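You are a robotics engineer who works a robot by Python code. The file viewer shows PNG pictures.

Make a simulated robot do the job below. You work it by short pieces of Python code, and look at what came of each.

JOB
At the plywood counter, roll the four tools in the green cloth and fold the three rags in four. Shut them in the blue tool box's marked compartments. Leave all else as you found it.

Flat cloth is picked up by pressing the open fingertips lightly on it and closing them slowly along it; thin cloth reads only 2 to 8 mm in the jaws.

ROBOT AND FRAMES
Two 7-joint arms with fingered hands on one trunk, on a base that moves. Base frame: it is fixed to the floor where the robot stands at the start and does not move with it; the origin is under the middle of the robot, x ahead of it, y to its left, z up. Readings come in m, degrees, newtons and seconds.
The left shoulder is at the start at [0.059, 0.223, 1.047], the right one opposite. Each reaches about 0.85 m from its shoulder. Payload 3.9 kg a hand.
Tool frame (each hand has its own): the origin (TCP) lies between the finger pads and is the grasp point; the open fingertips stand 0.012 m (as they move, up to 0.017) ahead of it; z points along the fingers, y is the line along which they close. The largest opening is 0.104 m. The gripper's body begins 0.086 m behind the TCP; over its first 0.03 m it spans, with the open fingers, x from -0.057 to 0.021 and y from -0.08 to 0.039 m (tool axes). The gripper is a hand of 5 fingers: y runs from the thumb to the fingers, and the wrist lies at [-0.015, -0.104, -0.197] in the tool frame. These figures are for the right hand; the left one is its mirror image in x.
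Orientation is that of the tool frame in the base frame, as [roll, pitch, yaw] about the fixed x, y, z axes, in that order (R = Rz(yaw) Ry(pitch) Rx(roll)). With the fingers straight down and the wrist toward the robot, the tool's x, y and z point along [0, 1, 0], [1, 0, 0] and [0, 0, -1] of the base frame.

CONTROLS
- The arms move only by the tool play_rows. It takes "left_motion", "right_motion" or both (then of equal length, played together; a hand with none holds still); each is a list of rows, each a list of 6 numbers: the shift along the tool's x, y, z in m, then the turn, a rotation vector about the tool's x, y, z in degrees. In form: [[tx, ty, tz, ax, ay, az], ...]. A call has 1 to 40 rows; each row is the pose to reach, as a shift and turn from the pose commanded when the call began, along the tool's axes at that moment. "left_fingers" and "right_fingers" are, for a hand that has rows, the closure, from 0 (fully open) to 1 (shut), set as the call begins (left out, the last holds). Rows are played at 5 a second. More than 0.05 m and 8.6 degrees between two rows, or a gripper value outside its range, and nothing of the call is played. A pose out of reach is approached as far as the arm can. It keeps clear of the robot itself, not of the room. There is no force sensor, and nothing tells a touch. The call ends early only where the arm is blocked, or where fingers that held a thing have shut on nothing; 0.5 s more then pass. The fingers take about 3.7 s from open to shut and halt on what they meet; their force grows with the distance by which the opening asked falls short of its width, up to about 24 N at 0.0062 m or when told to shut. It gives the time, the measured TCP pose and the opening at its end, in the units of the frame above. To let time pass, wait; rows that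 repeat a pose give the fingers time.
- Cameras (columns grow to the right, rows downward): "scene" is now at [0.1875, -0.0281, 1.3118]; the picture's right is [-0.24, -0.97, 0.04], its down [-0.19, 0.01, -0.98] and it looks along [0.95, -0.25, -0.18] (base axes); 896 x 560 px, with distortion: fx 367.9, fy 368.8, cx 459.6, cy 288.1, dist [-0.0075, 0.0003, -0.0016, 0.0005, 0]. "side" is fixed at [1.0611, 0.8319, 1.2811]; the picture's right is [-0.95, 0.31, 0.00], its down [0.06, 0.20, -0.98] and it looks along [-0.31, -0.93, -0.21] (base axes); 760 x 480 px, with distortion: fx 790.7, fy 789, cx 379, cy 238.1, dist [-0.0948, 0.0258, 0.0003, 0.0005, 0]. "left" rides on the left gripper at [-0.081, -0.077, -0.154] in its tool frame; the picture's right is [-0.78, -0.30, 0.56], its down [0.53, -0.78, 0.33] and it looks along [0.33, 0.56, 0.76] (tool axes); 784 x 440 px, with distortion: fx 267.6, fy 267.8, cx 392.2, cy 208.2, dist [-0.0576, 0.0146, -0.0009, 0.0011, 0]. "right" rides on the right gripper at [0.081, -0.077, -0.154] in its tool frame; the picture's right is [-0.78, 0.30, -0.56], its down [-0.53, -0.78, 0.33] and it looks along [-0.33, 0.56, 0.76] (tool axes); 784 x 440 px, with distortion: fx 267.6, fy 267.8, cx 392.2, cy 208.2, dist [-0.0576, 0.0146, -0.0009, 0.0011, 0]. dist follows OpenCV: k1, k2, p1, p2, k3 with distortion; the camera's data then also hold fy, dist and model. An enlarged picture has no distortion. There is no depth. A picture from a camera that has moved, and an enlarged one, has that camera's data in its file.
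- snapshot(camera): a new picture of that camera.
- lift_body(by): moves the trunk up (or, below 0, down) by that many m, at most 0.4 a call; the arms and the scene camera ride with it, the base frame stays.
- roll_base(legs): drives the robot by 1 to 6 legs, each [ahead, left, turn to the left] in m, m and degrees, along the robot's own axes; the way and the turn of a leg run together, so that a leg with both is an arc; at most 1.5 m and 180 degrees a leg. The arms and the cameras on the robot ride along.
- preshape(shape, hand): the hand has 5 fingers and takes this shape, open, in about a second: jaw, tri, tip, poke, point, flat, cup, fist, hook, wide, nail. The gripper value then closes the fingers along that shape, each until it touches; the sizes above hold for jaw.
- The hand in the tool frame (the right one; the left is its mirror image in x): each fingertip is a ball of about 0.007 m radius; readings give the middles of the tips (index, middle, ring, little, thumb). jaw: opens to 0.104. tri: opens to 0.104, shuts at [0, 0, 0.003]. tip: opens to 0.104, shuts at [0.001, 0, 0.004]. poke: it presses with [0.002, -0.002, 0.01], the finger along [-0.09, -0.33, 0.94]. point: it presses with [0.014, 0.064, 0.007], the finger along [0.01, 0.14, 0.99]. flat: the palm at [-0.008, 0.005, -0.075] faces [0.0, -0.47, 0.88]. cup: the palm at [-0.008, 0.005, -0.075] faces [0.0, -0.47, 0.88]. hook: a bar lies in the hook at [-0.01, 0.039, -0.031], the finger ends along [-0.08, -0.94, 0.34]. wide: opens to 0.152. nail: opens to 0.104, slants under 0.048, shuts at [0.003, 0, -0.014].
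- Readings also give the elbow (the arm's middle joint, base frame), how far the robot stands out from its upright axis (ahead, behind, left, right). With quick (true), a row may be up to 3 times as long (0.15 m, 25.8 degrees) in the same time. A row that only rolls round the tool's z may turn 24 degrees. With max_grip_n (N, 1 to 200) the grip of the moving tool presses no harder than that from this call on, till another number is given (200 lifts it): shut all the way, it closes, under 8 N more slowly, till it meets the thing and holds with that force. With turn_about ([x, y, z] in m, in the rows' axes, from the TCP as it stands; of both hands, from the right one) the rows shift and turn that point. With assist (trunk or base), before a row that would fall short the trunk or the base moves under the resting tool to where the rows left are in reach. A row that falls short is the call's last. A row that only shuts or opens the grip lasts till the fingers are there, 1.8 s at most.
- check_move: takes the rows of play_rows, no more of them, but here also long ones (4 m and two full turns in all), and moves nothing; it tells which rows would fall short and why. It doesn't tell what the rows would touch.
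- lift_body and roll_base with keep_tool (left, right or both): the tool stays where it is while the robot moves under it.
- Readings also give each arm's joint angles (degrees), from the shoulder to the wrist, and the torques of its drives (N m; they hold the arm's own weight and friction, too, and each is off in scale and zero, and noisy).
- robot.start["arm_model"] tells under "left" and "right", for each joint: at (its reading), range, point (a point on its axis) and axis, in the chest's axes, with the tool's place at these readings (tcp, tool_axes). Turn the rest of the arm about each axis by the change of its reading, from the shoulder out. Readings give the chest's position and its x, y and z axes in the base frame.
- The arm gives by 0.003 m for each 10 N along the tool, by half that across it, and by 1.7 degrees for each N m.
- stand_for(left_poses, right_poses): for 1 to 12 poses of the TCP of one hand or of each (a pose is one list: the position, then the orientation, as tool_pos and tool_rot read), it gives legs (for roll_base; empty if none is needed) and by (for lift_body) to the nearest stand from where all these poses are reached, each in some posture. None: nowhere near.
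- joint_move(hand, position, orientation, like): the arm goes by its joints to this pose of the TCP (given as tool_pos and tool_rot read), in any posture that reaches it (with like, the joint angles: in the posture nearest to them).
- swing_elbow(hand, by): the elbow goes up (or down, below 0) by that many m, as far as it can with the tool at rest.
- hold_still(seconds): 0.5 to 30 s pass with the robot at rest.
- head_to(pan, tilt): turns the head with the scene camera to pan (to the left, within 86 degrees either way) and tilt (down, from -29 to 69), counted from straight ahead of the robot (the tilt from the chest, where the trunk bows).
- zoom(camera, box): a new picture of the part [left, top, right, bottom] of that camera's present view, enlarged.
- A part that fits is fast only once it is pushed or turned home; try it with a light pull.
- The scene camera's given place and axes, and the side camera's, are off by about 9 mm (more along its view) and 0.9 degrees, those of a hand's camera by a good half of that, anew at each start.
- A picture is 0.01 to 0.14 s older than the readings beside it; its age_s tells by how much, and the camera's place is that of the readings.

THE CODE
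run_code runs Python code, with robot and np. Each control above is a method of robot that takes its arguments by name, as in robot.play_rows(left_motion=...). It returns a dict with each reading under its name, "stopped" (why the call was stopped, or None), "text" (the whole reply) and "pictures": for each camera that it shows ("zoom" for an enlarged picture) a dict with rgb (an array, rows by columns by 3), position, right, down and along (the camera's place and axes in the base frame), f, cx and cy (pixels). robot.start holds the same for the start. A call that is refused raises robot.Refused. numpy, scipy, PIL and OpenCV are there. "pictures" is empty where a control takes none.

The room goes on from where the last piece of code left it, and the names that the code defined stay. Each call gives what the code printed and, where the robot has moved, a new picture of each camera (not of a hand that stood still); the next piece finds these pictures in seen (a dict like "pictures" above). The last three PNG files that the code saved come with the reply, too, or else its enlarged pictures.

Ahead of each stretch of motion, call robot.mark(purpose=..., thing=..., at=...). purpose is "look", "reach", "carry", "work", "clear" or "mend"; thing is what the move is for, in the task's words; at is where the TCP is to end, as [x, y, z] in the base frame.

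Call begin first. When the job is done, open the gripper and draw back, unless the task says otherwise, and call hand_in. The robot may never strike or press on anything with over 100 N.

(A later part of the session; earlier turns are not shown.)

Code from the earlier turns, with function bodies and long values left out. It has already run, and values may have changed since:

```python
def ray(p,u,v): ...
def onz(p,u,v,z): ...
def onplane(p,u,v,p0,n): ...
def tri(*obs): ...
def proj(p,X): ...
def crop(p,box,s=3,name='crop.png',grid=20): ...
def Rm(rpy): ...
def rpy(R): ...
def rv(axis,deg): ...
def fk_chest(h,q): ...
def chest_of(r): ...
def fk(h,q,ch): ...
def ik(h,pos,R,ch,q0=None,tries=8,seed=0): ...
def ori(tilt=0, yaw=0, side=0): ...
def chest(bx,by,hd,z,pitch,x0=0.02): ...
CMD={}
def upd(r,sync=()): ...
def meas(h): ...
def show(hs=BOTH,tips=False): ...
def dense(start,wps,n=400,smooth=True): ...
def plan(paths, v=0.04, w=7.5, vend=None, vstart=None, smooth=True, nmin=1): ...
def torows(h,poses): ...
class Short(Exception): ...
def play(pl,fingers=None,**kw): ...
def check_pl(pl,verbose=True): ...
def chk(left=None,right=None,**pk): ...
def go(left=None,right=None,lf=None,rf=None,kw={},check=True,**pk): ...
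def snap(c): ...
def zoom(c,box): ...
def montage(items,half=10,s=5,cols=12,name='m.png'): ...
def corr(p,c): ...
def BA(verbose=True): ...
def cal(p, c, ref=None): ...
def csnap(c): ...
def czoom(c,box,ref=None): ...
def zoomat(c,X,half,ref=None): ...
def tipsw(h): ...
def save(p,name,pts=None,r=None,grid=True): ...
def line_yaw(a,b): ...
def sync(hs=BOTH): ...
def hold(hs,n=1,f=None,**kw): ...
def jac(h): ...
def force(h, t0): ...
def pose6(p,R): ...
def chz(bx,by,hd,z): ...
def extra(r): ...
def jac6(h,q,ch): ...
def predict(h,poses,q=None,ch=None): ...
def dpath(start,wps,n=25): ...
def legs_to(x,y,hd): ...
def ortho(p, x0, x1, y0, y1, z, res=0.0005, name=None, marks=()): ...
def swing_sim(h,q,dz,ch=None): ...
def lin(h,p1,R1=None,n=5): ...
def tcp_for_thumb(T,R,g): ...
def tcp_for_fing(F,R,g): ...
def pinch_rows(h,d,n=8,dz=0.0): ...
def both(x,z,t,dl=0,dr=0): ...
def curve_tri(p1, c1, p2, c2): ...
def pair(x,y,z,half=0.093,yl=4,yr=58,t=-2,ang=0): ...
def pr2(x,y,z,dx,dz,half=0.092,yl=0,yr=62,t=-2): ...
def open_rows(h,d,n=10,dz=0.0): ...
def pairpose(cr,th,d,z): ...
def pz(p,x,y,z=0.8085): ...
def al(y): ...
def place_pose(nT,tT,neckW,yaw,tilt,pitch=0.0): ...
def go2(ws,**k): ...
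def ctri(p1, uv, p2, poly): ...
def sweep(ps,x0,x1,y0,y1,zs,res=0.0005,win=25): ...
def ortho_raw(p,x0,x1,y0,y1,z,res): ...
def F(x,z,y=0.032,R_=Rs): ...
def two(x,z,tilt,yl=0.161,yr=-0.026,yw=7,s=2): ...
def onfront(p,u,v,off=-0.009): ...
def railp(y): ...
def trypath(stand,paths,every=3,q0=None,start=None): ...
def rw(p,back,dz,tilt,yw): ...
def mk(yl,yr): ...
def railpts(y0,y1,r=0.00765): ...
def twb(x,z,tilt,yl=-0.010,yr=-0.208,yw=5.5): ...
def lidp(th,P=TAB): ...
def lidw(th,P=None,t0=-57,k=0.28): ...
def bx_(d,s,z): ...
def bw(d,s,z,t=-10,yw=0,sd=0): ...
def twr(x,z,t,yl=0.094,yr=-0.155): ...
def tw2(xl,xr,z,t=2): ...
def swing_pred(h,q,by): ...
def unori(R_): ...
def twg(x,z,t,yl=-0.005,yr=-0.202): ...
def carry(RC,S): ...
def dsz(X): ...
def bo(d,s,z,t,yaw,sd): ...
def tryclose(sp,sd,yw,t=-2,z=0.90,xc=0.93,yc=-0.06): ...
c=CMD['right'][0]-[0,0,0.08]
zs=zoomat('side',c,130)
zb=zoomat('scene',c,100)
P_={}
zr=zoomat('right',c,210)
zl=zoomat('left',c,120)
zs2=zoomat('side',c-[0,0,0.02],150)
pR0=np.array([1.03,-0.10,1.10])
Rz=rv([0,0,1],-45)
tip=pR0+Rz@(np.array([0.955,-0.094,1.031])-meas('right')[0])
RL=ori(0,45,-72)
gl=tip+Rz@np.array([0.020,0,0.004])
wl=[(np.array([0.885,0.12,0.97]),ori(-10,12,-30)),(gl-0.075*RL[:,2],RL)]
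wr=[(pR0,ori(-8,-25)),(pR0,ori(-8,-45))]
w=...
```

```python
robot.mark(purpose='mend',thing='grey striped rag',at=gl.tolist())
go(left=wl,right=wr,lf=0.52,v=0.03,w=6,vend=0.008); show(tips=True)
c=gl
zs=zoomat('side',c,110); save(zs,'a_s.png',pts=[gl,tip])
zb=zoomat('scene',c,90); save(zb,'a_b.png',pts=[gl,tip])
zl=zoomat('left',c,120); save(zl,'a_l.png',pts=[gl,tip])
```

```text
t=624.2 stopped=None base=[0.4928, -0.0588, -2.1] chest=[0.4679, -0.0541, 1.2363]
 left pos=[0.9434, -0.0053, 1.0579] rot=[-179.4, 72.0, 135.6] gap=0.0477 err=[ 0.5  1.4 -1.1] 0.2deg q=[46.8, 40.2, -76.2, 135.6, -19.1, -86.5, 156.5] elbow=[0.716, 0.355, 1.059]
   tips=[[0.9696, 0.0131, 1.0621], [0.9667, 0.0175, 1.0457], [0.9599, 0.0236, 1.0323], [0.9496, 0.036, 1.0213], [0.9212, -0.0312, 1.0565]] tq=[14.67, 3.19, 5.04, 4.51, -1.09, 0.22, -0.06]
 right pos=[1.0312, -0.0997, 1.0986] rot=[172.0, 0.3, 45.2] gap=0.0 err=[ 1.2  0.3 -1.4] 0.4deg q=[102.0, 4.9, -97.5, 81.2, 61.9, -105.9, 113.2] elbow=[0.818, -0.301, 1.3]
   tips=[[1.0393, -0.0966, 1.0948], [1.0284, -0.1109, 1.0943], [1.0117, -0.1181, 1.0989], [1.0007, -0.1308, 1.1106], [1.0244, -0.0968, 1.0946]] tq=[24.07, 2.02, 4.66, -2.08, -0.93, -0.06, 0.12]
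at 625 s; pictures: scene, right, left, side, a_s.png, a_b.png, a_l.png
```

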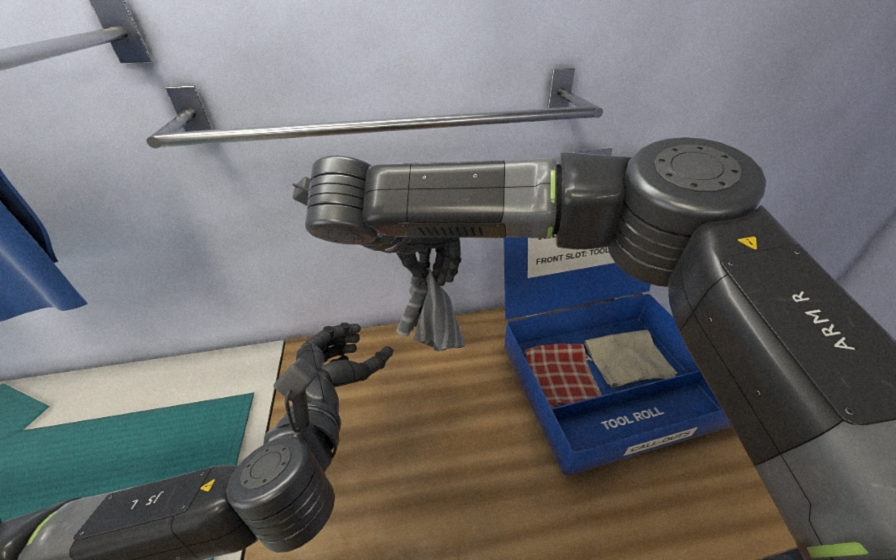

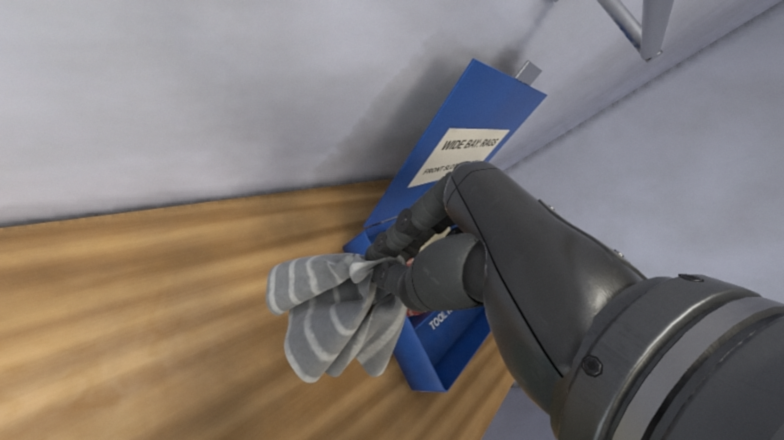

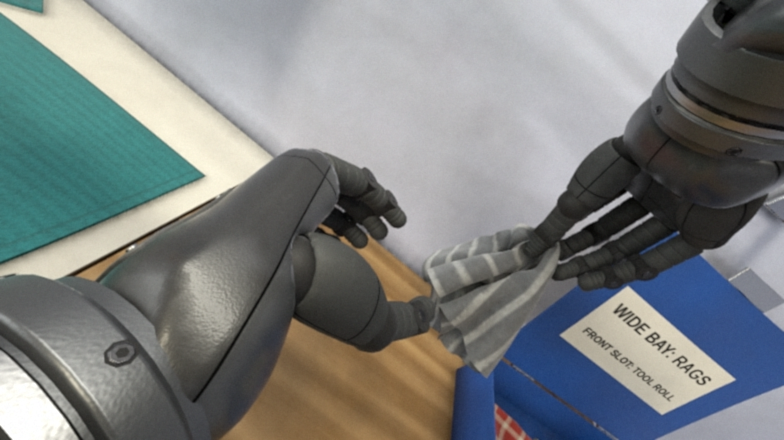

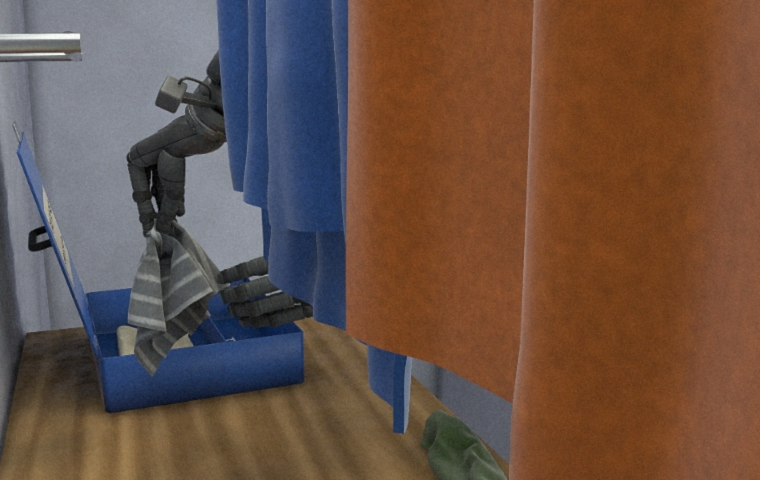

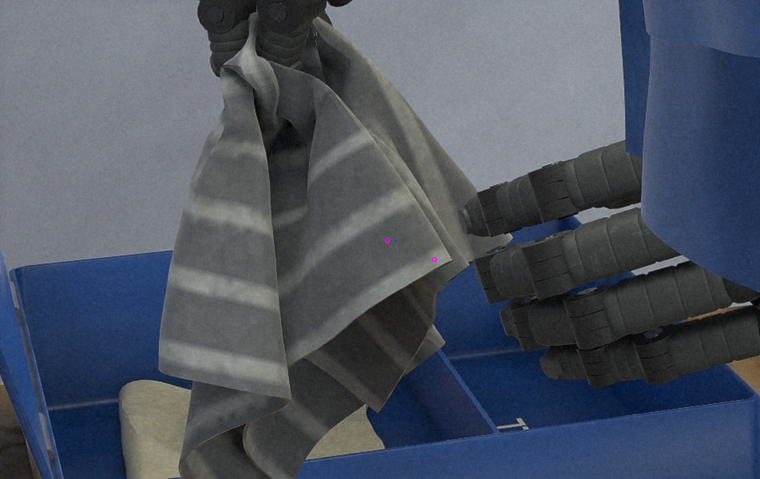

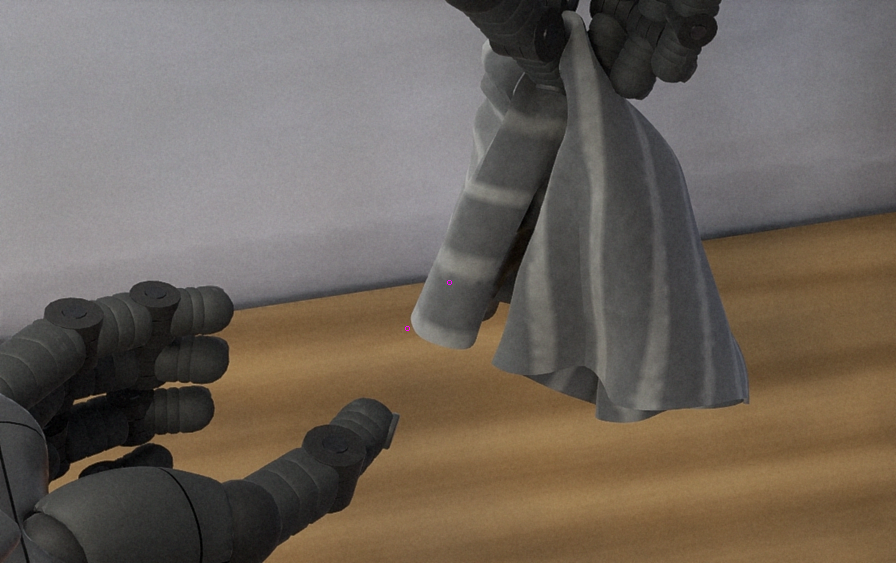

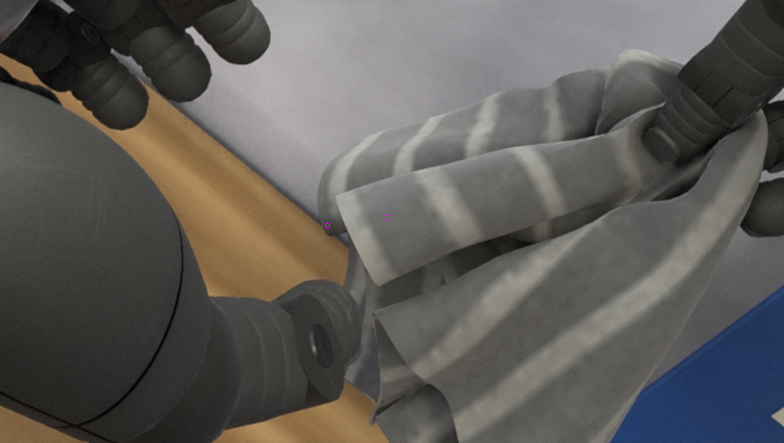

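```python
def tl_(X,h='left'): p,R_=CMD[h]; return np.round(R_.T@(np.array(X)-p),4)
for n,obs in dict(T=[(zb,413,322),(zl,337,195)],T2=[(zb,420,335),(zs,451,262)],T3=[(zl,345,215),(zs,451,262)],Bc=[(zb,472,348),(zl,377,286)],Bc2=[(zb,472,348),(zs,451,262)],Bc3=[(zl,377,286),(zs,451,262)],Bc4=[(zb,472,348),(zs,437,275)],N=[(zb,495,368),(zl,375,312)],N2=[(zb,495,368),(zs,470,262)],N3=[(zb,495,368),(zs,437,292)],s10=[(zb,462,262),(zs,410,198)],s10b=[(zb,490,275),(zl,470,245)],A=[(zs,290,398),(zl,330,235)]).items():
    X,e=tri(*obs); print(n,np.round(X,4),tl_(X),e)
zr=zoomat('right',tip,110); save(zr,'a_r.png',pts=[gl,tip])
zs=zoomat('side',tip,45); save(zs,'a_s.png',pts=[gl,tip])
zb2=zoomat('scene',tip,35); save(zb2,'a_b.png',pts=[gl,tip])
```

```text
T [ 0.9881 -0.0434  1.0302] [0.0095 0.006  0.0639] [0.0036, 0.0036]
T2 [ 0.9749 -0.0464  1.0307] [ 0.0113 -0.0054  0.0569] [0.0016, 0.0016]
T3 [ 0.9767 -0.0421  1.0347] [ 0.0079 -0.0011  0.054 ] [0.0046, 0.0046]
Bc [ 0.9718 -0.0618  1.0308] [ 0.0085 -0.0185  0.0651] [0.0022, 0.0022]
Bc2 [ 0.9727 -0.062   1.0256] [ 0.0132 -0.018   0.0674] [0.0007, 0.0007]
Bc3 [ 0.9739 -0.0617  1.0278] [ 0.0108 -0.0169  0.0674] [0.003, 0.003]
Bc4 [ 0.9773 -0.0619  1.0212] [ 0.0164 -0.0148  0.0719] [0.0003, 0.0003]
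N [ 0.9714 -0.0679  1.0224] [ 0.0152 -0.0232  0.0716] [0.0033, 0.0033]
N2 [ 0.9655 -0.0684  1.0232] [ 0.0156 -0.0276  0.0677] [0.0006, 0.0006]
N3 [ 0.9763 -0.0685  1.0127] [ 0.0232 -0.0201  0.0783] [0.0004, 0.0004]
s10 [ 0.9858 -0.0618  1.0496] [-0.0125 -0.0086  0.0688] [0.0013, 0.0013]
s10b [ 0.978  -0.0695  1.0551] [-0.0177 -0.0196  0.067 ] [0.0023, 0.0023]
A [ 1.0288 -0.0667  0.983 ] [0.0403 0.0183 0.1215] [0.0028, 0.0028]
at 625 s; pictures: a_r.png, a_s.png, a_b.png
```

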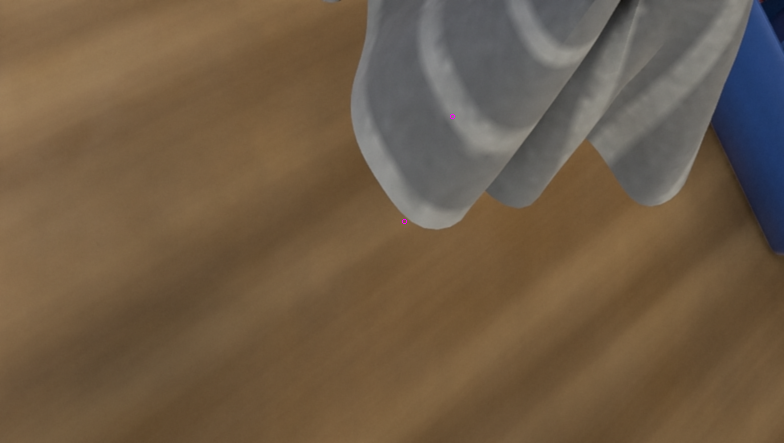

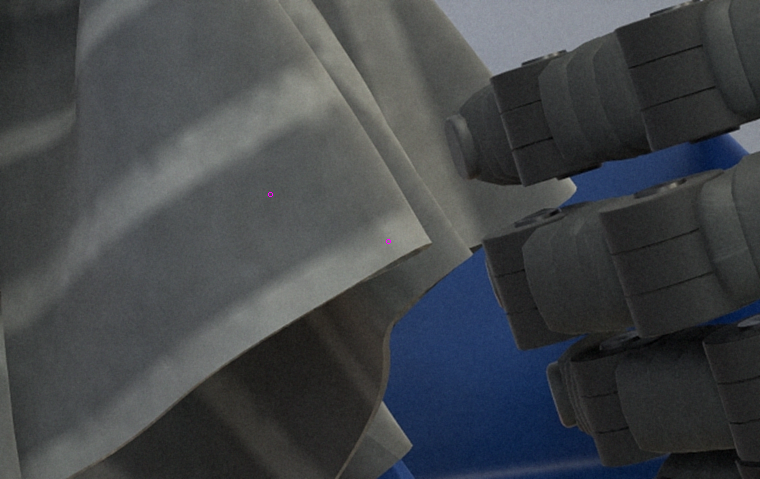

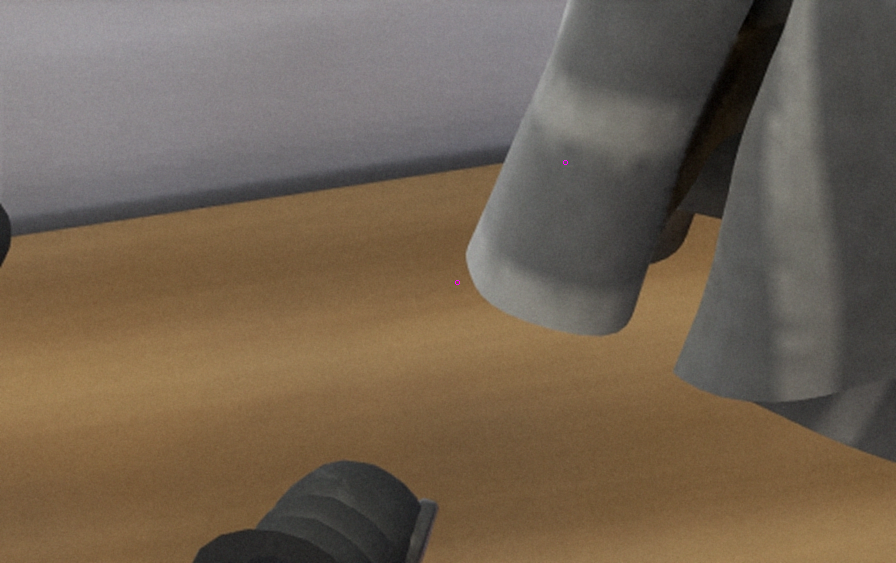

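```python
p,R_=CMD['left']; g=p+R_@np.array([-0.001,-0.005,0.0735])
go(left=[(p+R_@np.array([-0.001,-0.005,0.04]),R_),(g,R_)],lf=0.68,v=0.014,vend=0.005); show(('left',))
zb=zoomat('scene',g,45); save(zb,'a_b0.png')
rows=lin('left',g+R_@np.array([0,0.001,0.001]),n=4)
play({'left':rows+[rows[-1]]*2},{'left':1.0},max_grip_n=18); show(('left',),True)
zb=zoomat('scene',g,45); save(zb,'a_b.png')
zl=zoomat('left',g,120); save(zl,'a_l.png')
```

```text
t=626.2 stopped=None base=[0.4928, -0.0588, -2.1] chest=[0.4681, -0.0546, 1.237]
 left pos=[0.9903, -0.0595, 1.0361] rot=[-179.4, 72.0, 135.5] gap=0.0337 err=[ 1.3  0.4 -1.1] 0.2deg q=[42.7, 27.8, -70.4, 120.9, -21.7, -80.5, 151.3] elbow=[0.726, 0.294, 1.021]
t=629.5 stopped=None base=[0.4928, -0.0588, -2.1] chest=[0.468, -0.0546, 1.237]
 left pos=[0.9909, -0.0596, 1.0358] rot=[-179.3, 71.9, 135.6] gap=0.0 err=[ 0.5  0.3 -1.1] 0.2deg q=[42.7, 27.8, -70.4, 120.7, -21.6, -80.4, 151.3] elbow=[0.726, 0.294, 1.021]
   tips=[[0.9974, -0.0604, 1.0371], [0.992, -0.0596, 1.0231], [0.9847, -0.0538, 1.0101], [0.9752, -0.0411, 1.0001], [0.986, -0.0694, 1.0331]] tq=[16.26, 0.76, 5.04, 4.88, -1.06, 0.25, 0.02]
at 630 s; pictures: scene, left, side, a_b0.png, a_b.png, a_l.png
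```

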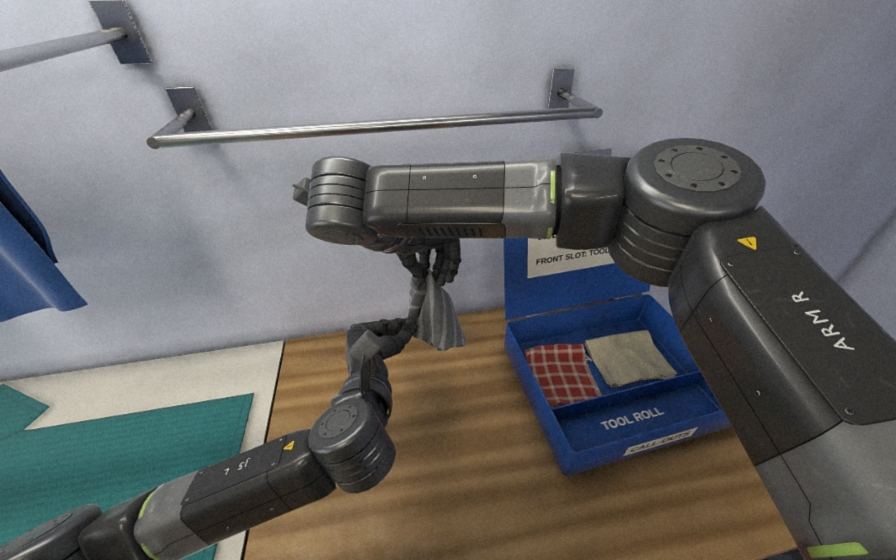

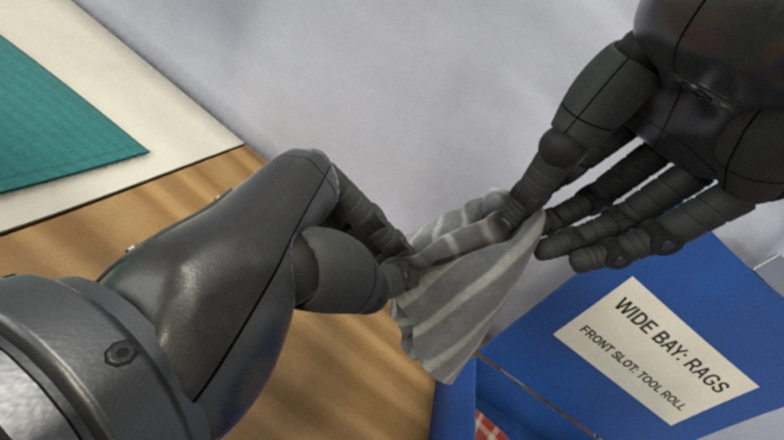

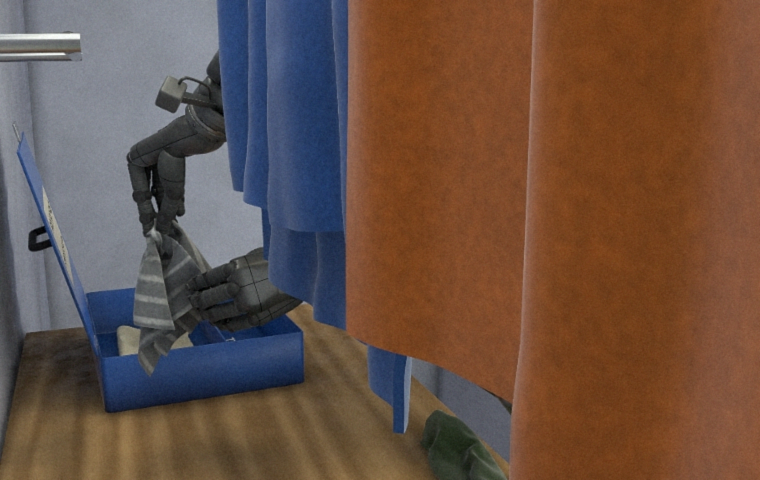

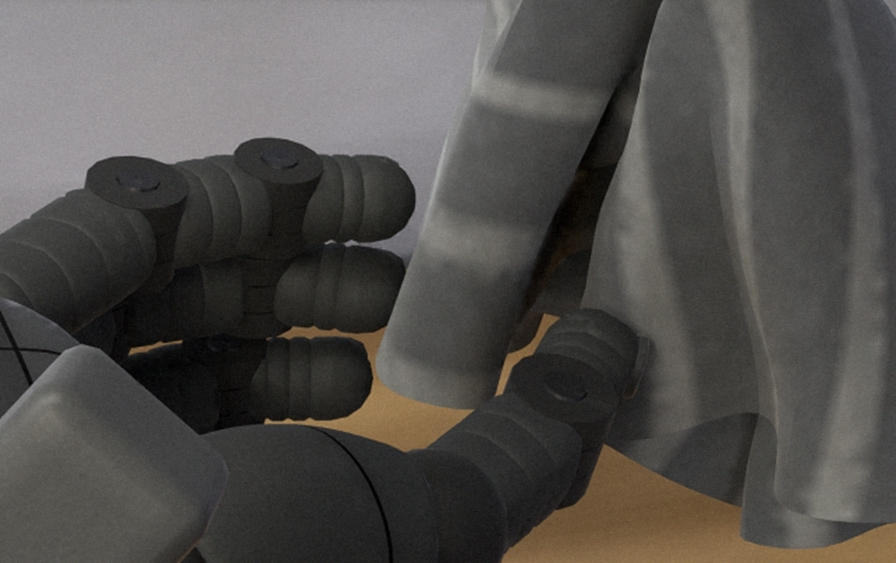

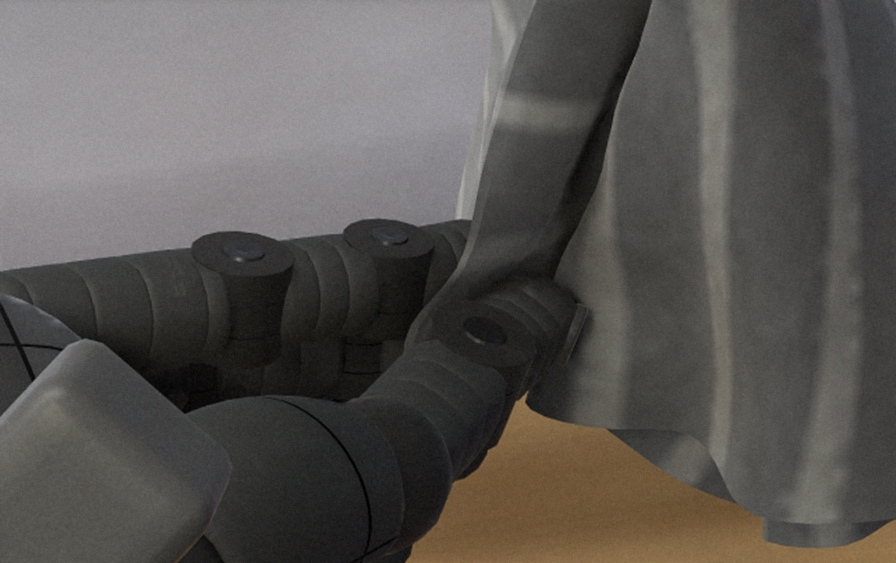

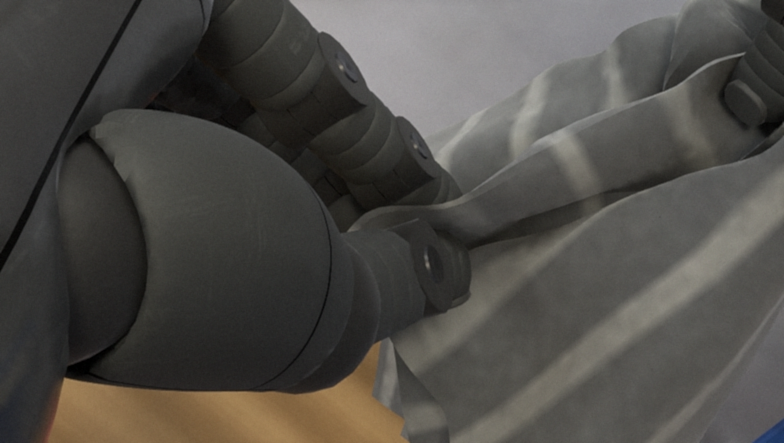

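```python
pl0,Rl0=CMD['left']; pr0,Rr0=CMD['right']
robot.mark(purpose='mend',thing='grey striped rag',at=[1.02,0.03,1.14])
a1=(pl0+[0,0.004,0.055],Rl0); b1=(pr0+[0,0,0.05],ori(-8,-40))
wl=[(np.array([0.995,-0.025,1.115]),ori(-4,32,-55)),(np.array([1.01,0.02,1.135]),ori(-10,8,-25)),(np.array([1.02,0.035,1.14]),ori(-14,-4,-10))]
wr=[(np.array([1.03,-0.14,1.17]),ori(-8,-25,4)),(np.array([1.01,-0.21,1.13]),ori(-8,-5,20)),(np.array([0.99,-0.235,1.06]),ori(-8,0,35))]
if chk(left=[a1]+wl,right=[b1]+wr):
    play({'left':lin('left',*a1,n=6),'right':lin('right',*b1,n=6)},{'right':0.62})
    go(left=wl,right=wr,v=0.025,w=6,vstart=0.008,vend=0.008); show()
    c=np.array([1.02,0.0,1.0])
    zs=zoomat('side',c,190); save(zs,'a_s.png')
    zb=zoomat('scene',c,130); save(zb,'a_b.png')
```

```text
check 13 rows: every row is in reach
t=635.9 stopped=None base=[0.4928, -0.0588, -2.1] chest=[0.4676, -0.0558, 1.2371]
 left pos=[1.0207, 0.0362, 1.1396] rot=[166.0, 9.8, 83.6] gap=0.0 err=[ 0.7  1.2 -0.4] 0.2deg q=[81.8, 43.0, -67.1, 114.9, 48.2, -78.9, 68.7] elbow=[0.774, 0.366, 1.207]
 right pos=[0.9916, -0.2344, 1.059] rot=[170.5, -34.6, 95.2] gap=0.0403 err=[ 1.6  0.6 -1. ] 0.3deg q=[82.8, 63.4, -88.2, 113.6, 63.2, -34.1, 70.1] elbow=[0.649, -0.57, 1.216]
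at 637 s; pictures: scene, right, left, side, a_s.png, a_b.png
```

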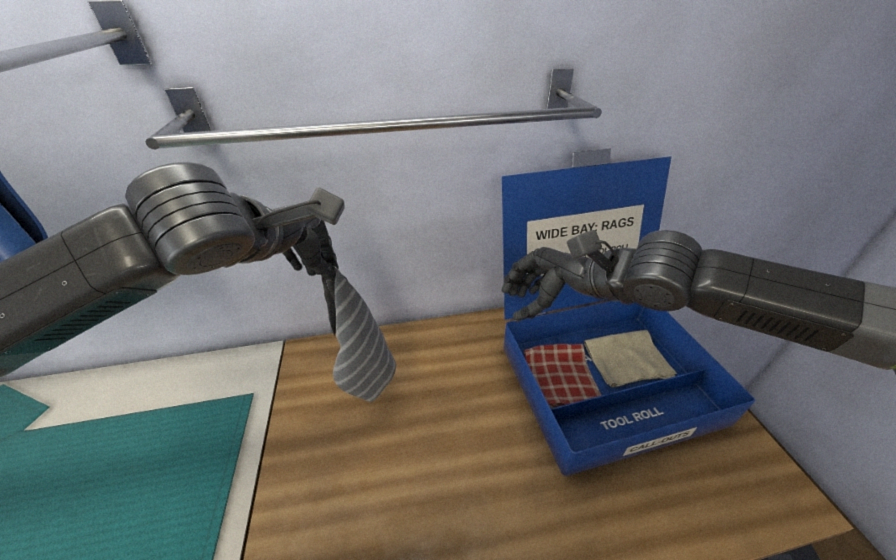

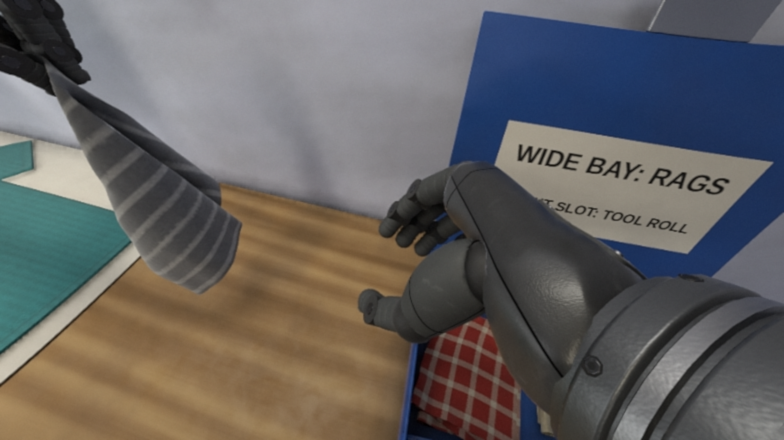

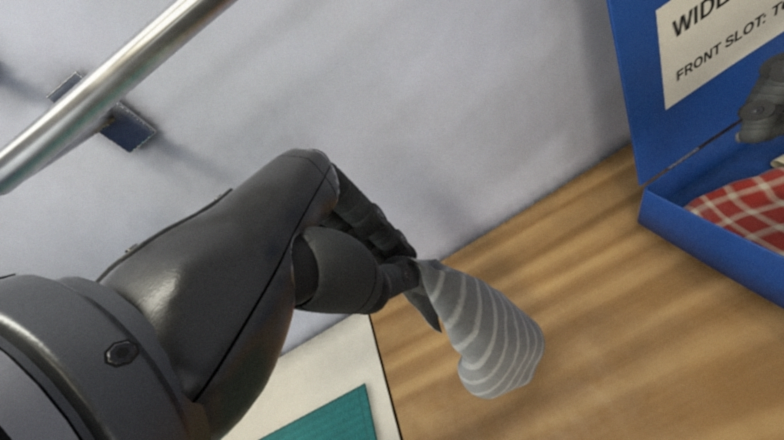

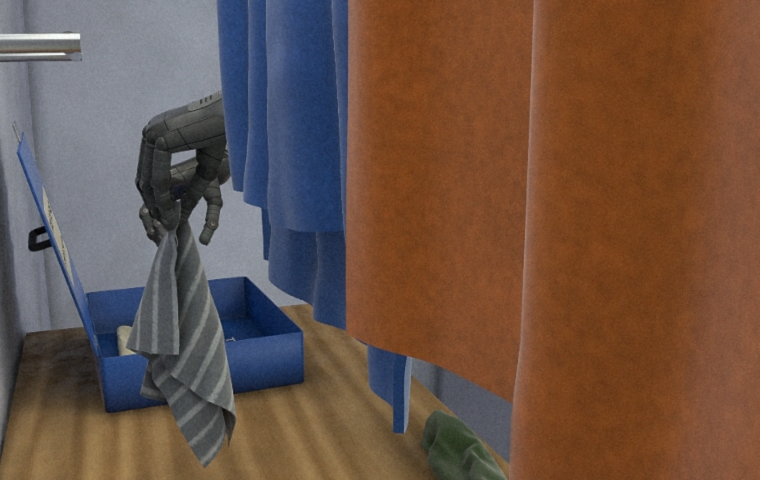

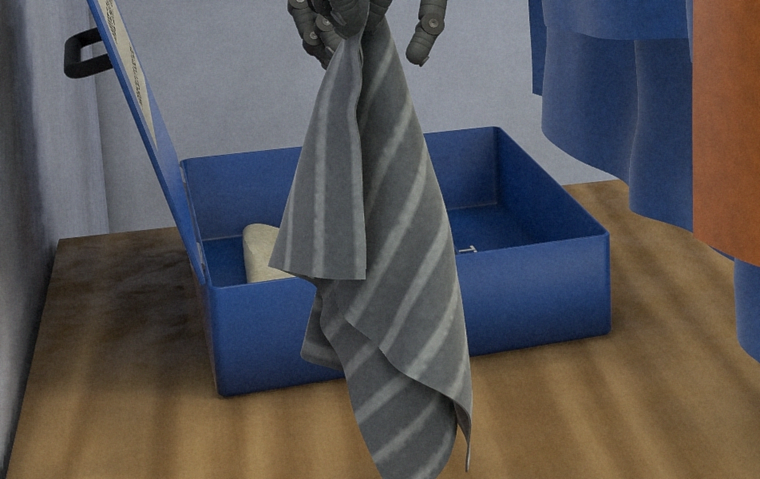

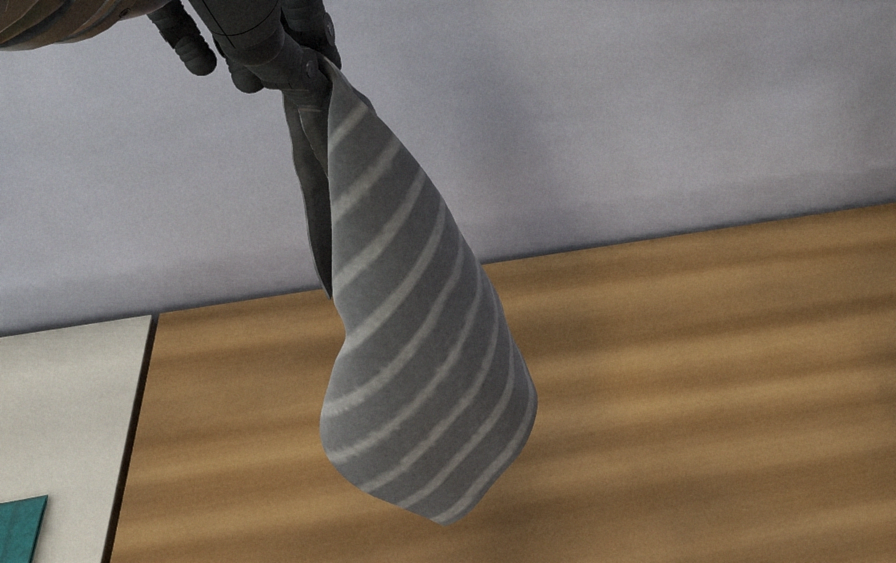

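```python
c=np.array([1.0,-0.01,0.93])
zr=zoomat('right',c,100); save(zr,'a_r.png')
zs=czoom('side',[70,320,310,480]); save(zs,'a_s.png')
zb=zoomat('scene',c,60); save(zb,'a_b.png')
```

```text
at 637 s; pictures: a_r.png, a_s.png, a_b.png
```

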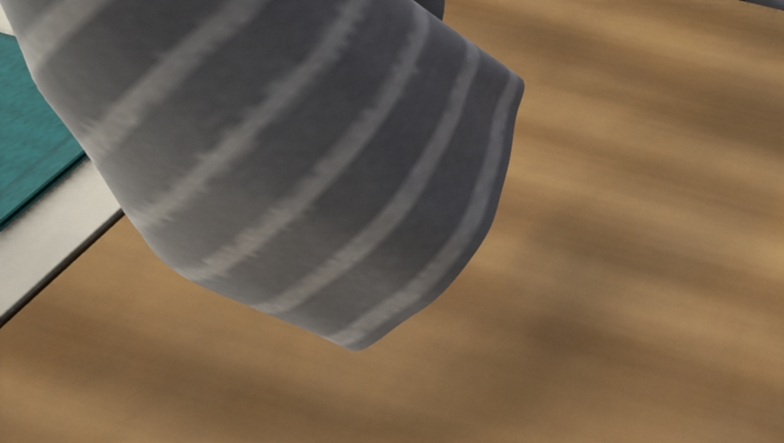

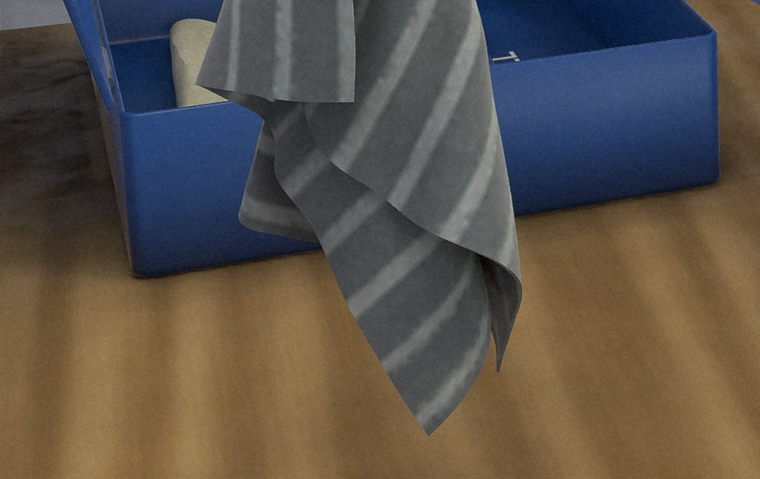

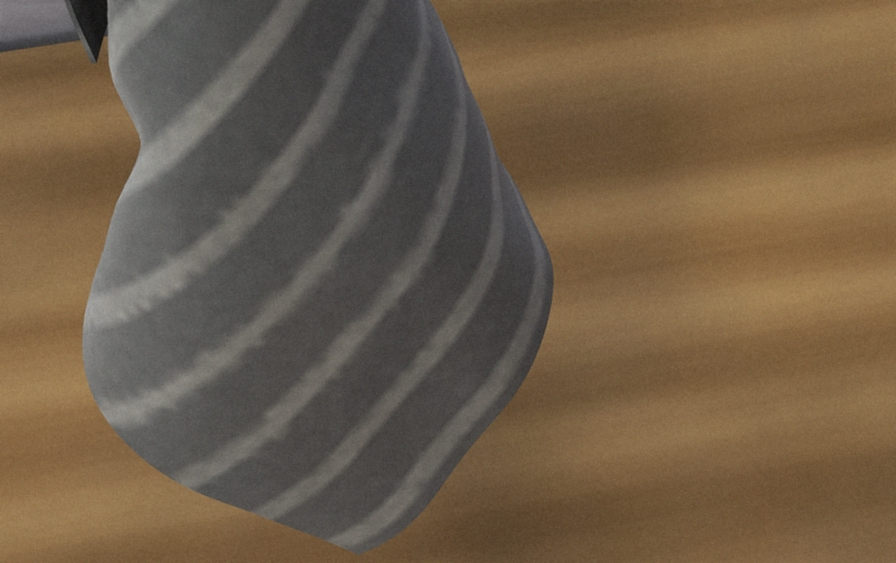

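```python
pr=csnap('right'); pl_=csnap('left')
for n,obs in dict(C1=[(zs,498,372),(zr,358,350),(zb,362,552)],A=[(zs,239,222),(zr,524,82)],A2=[(zs,239,222),(pr,220,188)],V=[(zs,320,240),(zr,524,82)],V2=[(zb,553,275),(zr,505,170)],V3=[(zb,545,245),(zr,524,82)],top=[(zs,196,84),(pr,220,188)]).items():
    X,e=tri(*obs); print(n,np.round(X,4),e,round(np.linalg.norm(X-meas('left')[0]),3))
zr2=zoomat('right',[1.03,0.0,1.0],130); save(zr2,'a_r.png')
zl2=zoomat('left',[1.02,0.0,0.98],100); save(zl2,'a_l.png')
zs2=czoom('side',[120,340,230,420]); save(zs2,'a_s.png')
```

```text
C1 [0.9718 0.0194 0.8687] [0.0013, 0.0007, 0.0009] 0.276
A [ 1.061  -0.0076  0.9298] [0.0003, 0.0003] 0.218
A2 [1.0733 0.0365 0.9554] [0.0144, 0.0144] 0.192
V [ 1.0462 -0.0063  0.9261] [0.0154, 0.0154] 0.219
V2 [ 1.0195 -0.0291  0.9212] [0.0108, 0.0108] 0.228
V3 [ 1.0359 -0.0262  0.9312] [0.0224, 0.0224] 0.218
top [1.0699 0.0053 0.9882] [0.003, 0.003] 0.162
at 637 s; pictures: a_r.png, a_l.png, a_s.png
```

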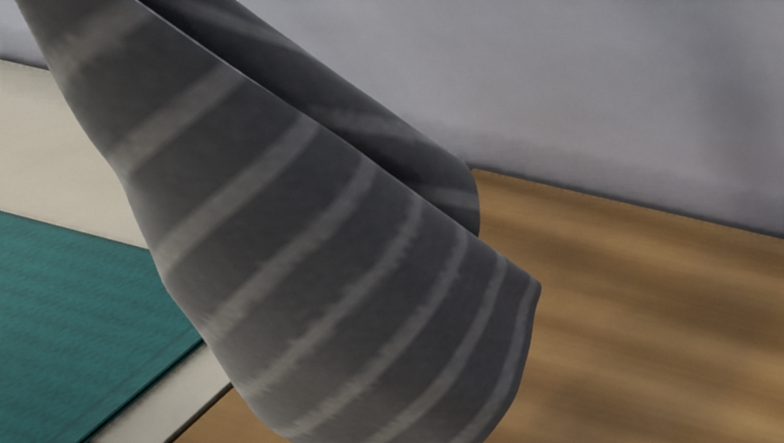

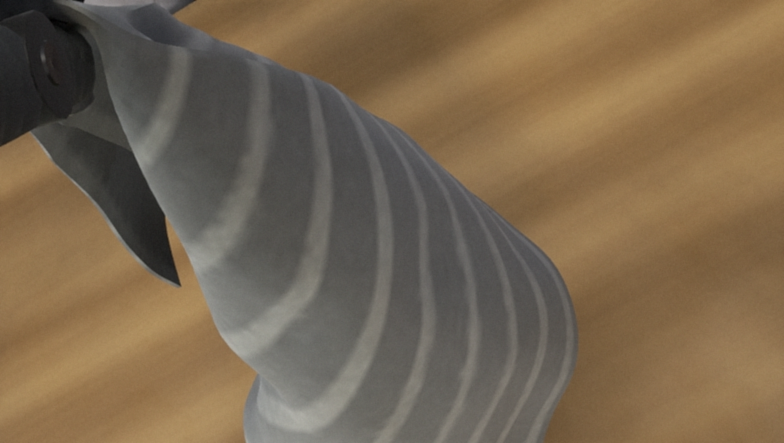

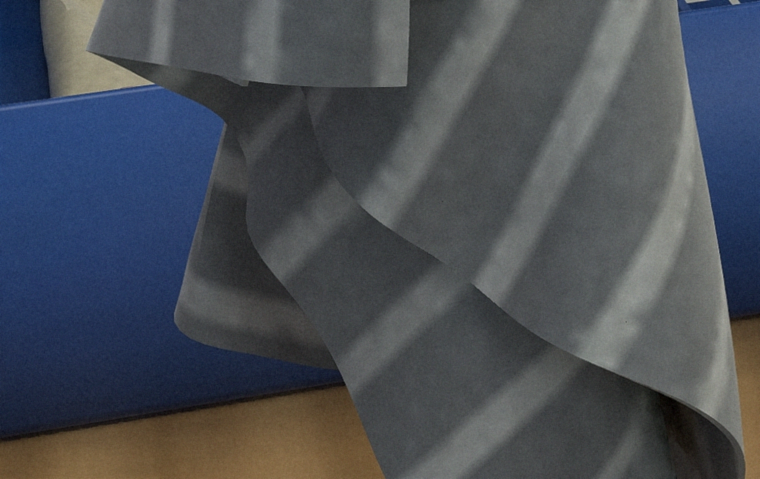

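```python
pL1=np.array([0.965,-0.03,1.125]); Rz=rv([0,0,1],-94)
A_=pL1+Rz@(np.array([1.061,-0.0076,0.9298])-meas('left')[0]); print(A_)
RR=ori(0,14,65)
wl=[(np.array([1.0,0.005,1.135]),ori(-8,-45,-6)),(pL1,ori(-12,-98,-8))]
wr=[(np.array([0.955,-0.20,1.01]),ori(-4,8,52)),(A_+[0,0,0.015]-0.065*RR[:,2],RR)]
for h,w in (('left',wl),('right',wr+[(A_+[0,0,0.015]+0.012*RR[:,2],RR)])):
    out=predict(h,dpath(CMD[h],w,n=24)); print(h)
    for o in out[::4]+[out[-1]]: print('   ',np.round(o[0]),np.round(o[1],3),np.round(o[2],3),round(o[3],4))
print(chk(left=wl,right=wr))
```

```text
[ 0.9185 -0.0671  0.9152]
left
    [ 82.  42. -67. 115.  48. -79.  69.] [0.777 0.364 1.207] [0.876 0.094 1.301] 0.0
    [ 82.  44. -66. 111.  60. -70.  50.] [0.772 0.371 1.208] [0.894 0.112 1.306] 0.0
    [ 82.  43. -66. 106.  74. -65.  29.] [0.775 0.367 1.209] [0.919 0.121 1.311] 0.0
    [ 81.  41. -64.  99.  88. -65.   7.] [0.781 0.358 1.204] [0.946 0.127 1.31 ] 0.0
    [ 79.  37. -61.  92. 100. -69. -14.] [0.791 0.342 1.193] [0.975 0.129 1.304] 0.0
    [ 78.  32. -59.  84. 110. -77. -33.] [0.804 0.316 1.186] [1.005 0.12  1.298] 0.0
    [ 78.  28. -58.  77. 114. -84. -44.] [0.815 0.292 1.184] [1.027 0.105 1.292] 0.0
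right
    [ 83.  64. -88. 114.  64. -33.  69.] [ 0.647 -0.57   1.217] [ 0.865 -0.36   1.197] 0.0
    [ 79.  65. -91. 112.  78. -23.  57.] [ 0.639 -0.573  1.208] [ 0.864 -0.376  1.16 ] 0.0
    [ 72.  64. -89. 109. 102. -17.  33.] [ 0.641 -0.569  1.186] [ 0.867 -0.379  1.117] 0.0
    [ 60.  59. -81. 105. 117. -17.  17.] [ 0.648 -0.556  1.148] [ 0.871 -0.362  1.075] 0.0
    [ 50.  52. -74. 101. 125. -19.   7.] [ 0.658 -0.531  1.103] [ 0.876 -0.333  1.032] 0.0
    [ 51.  47. -80. 100. 121. -13.  10.] [ 0.674 -0.513  1.09 ] [ 0.867 -0.293  1.009] 0.0
    [ 54.  43. -87. 100. 118.  -7.  14.] [ 0.693 -0.497  1.09 ] [ 0.859 -0.262  0.995] 0.0
check 13 rows: every row is in reach
True
at 637 s; pictures: scene, side
```

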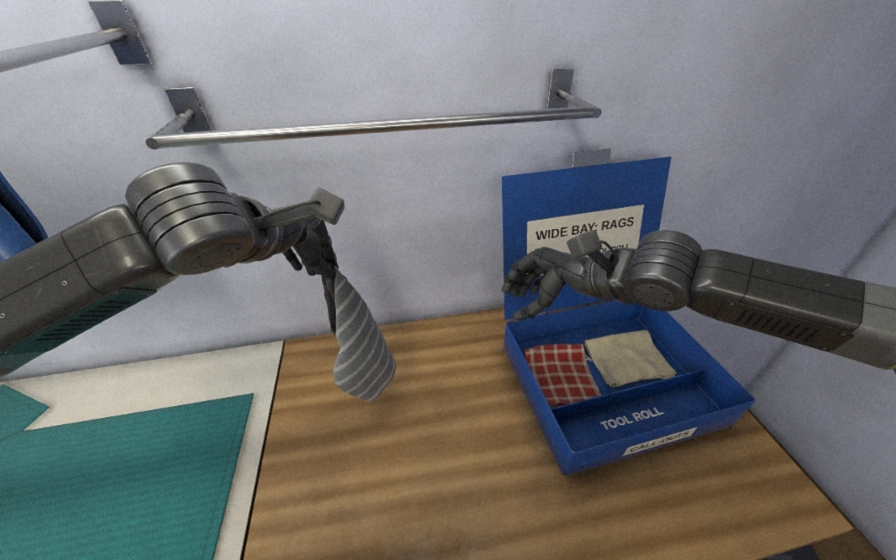

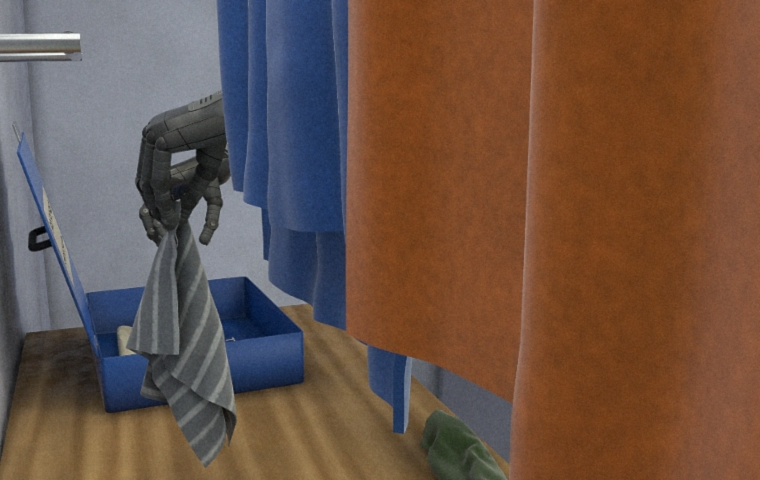

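```python
pL1=np.array([0.955,-0.03,1.122]); A_=pL1+Rz@(np.array([1.061,-0.0076,0.9298])-meas('left')[0])
RR=ori(0,8,64)
wl=[(np.array([0.995,0.005,1.133]),ori(-8,-45,-4)),(pL1,ori(-12,-98,0))]
wr=[(np.array([0.945,-0.20,1.01]),ori(-4,4,52)),(A_+[0,0,0.015]-0.07*RR[:,2],RR)]
robot.mark(purpose='mend',thing='grey striped rag',at=A_.tolist())
go(left=wl,right=wr,v=0.025,w=6.5,vend=0.006); show(tips=True)
c=A_+[0,0,0.02]
zs=zoomat('side',c,100); save(zs,'a_s.png',pts=[A_])
zb=zoomat('scene',c,70); save(zb,'a_b.png',pts=[A_])
zr=zoomat('right',c,120); save(zr,'a_r.png',pts=[A_])
```

```text
t=640.5 stopped=None base=[0.4928, -0.0588, -2.1] chest=[0.4677, -0.0559, 1.2365]
 left pos=[0.956, -0.0288, 1.1217] rot=[168.0, 0.0, -8.0] gap=0.0 err=[ 1.   1.2 -0.3] 0.0deg q=[77.3, 33.3, -59.3, 88.2, 111.4, -76.6, -43.4] elbow=[0.8, 0.32, 1.182]
   tips=[[0.9525, -0.0332, 1.1181], [0.9672, -0.032, 1.1179], [0.9829, -0.0324, 1.1218], [0.9971, -0.0341, 1.1338], [0.9592, -0.0214, 1.1158]] tq=[23.14, 0.81, 6.36, 0.43, 0.71, 0.56, 0.13]
 right pos=[0.9181, -0.1291, 0.9569] rot=[-179.3, -64.0, 97.6] gap=0.0403 err=[ 0.8  0.3 -1. ] 0.4deg q=[54.4, 55.6, -83.4, 108.3, 106.0, -7.4, 29.1] elbow=[0.651, -0.545, 1.1201]
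   tips=[[0.9434, -0.1192, 0.9601], [0.946, -0.1261, 0.9453], [0.9461, -0.1372, 0.9321], [0.9507, -0.1543, 0.9243], [0.8895, -0.1302, 0.9561]] tq=[16.91, 4.89, 5.02, 1.6, -0.04, 0.76, 0.07]
at 642 s; pictures: scene, right, left, side, a_s.png, a_b.png, a_r.png
```

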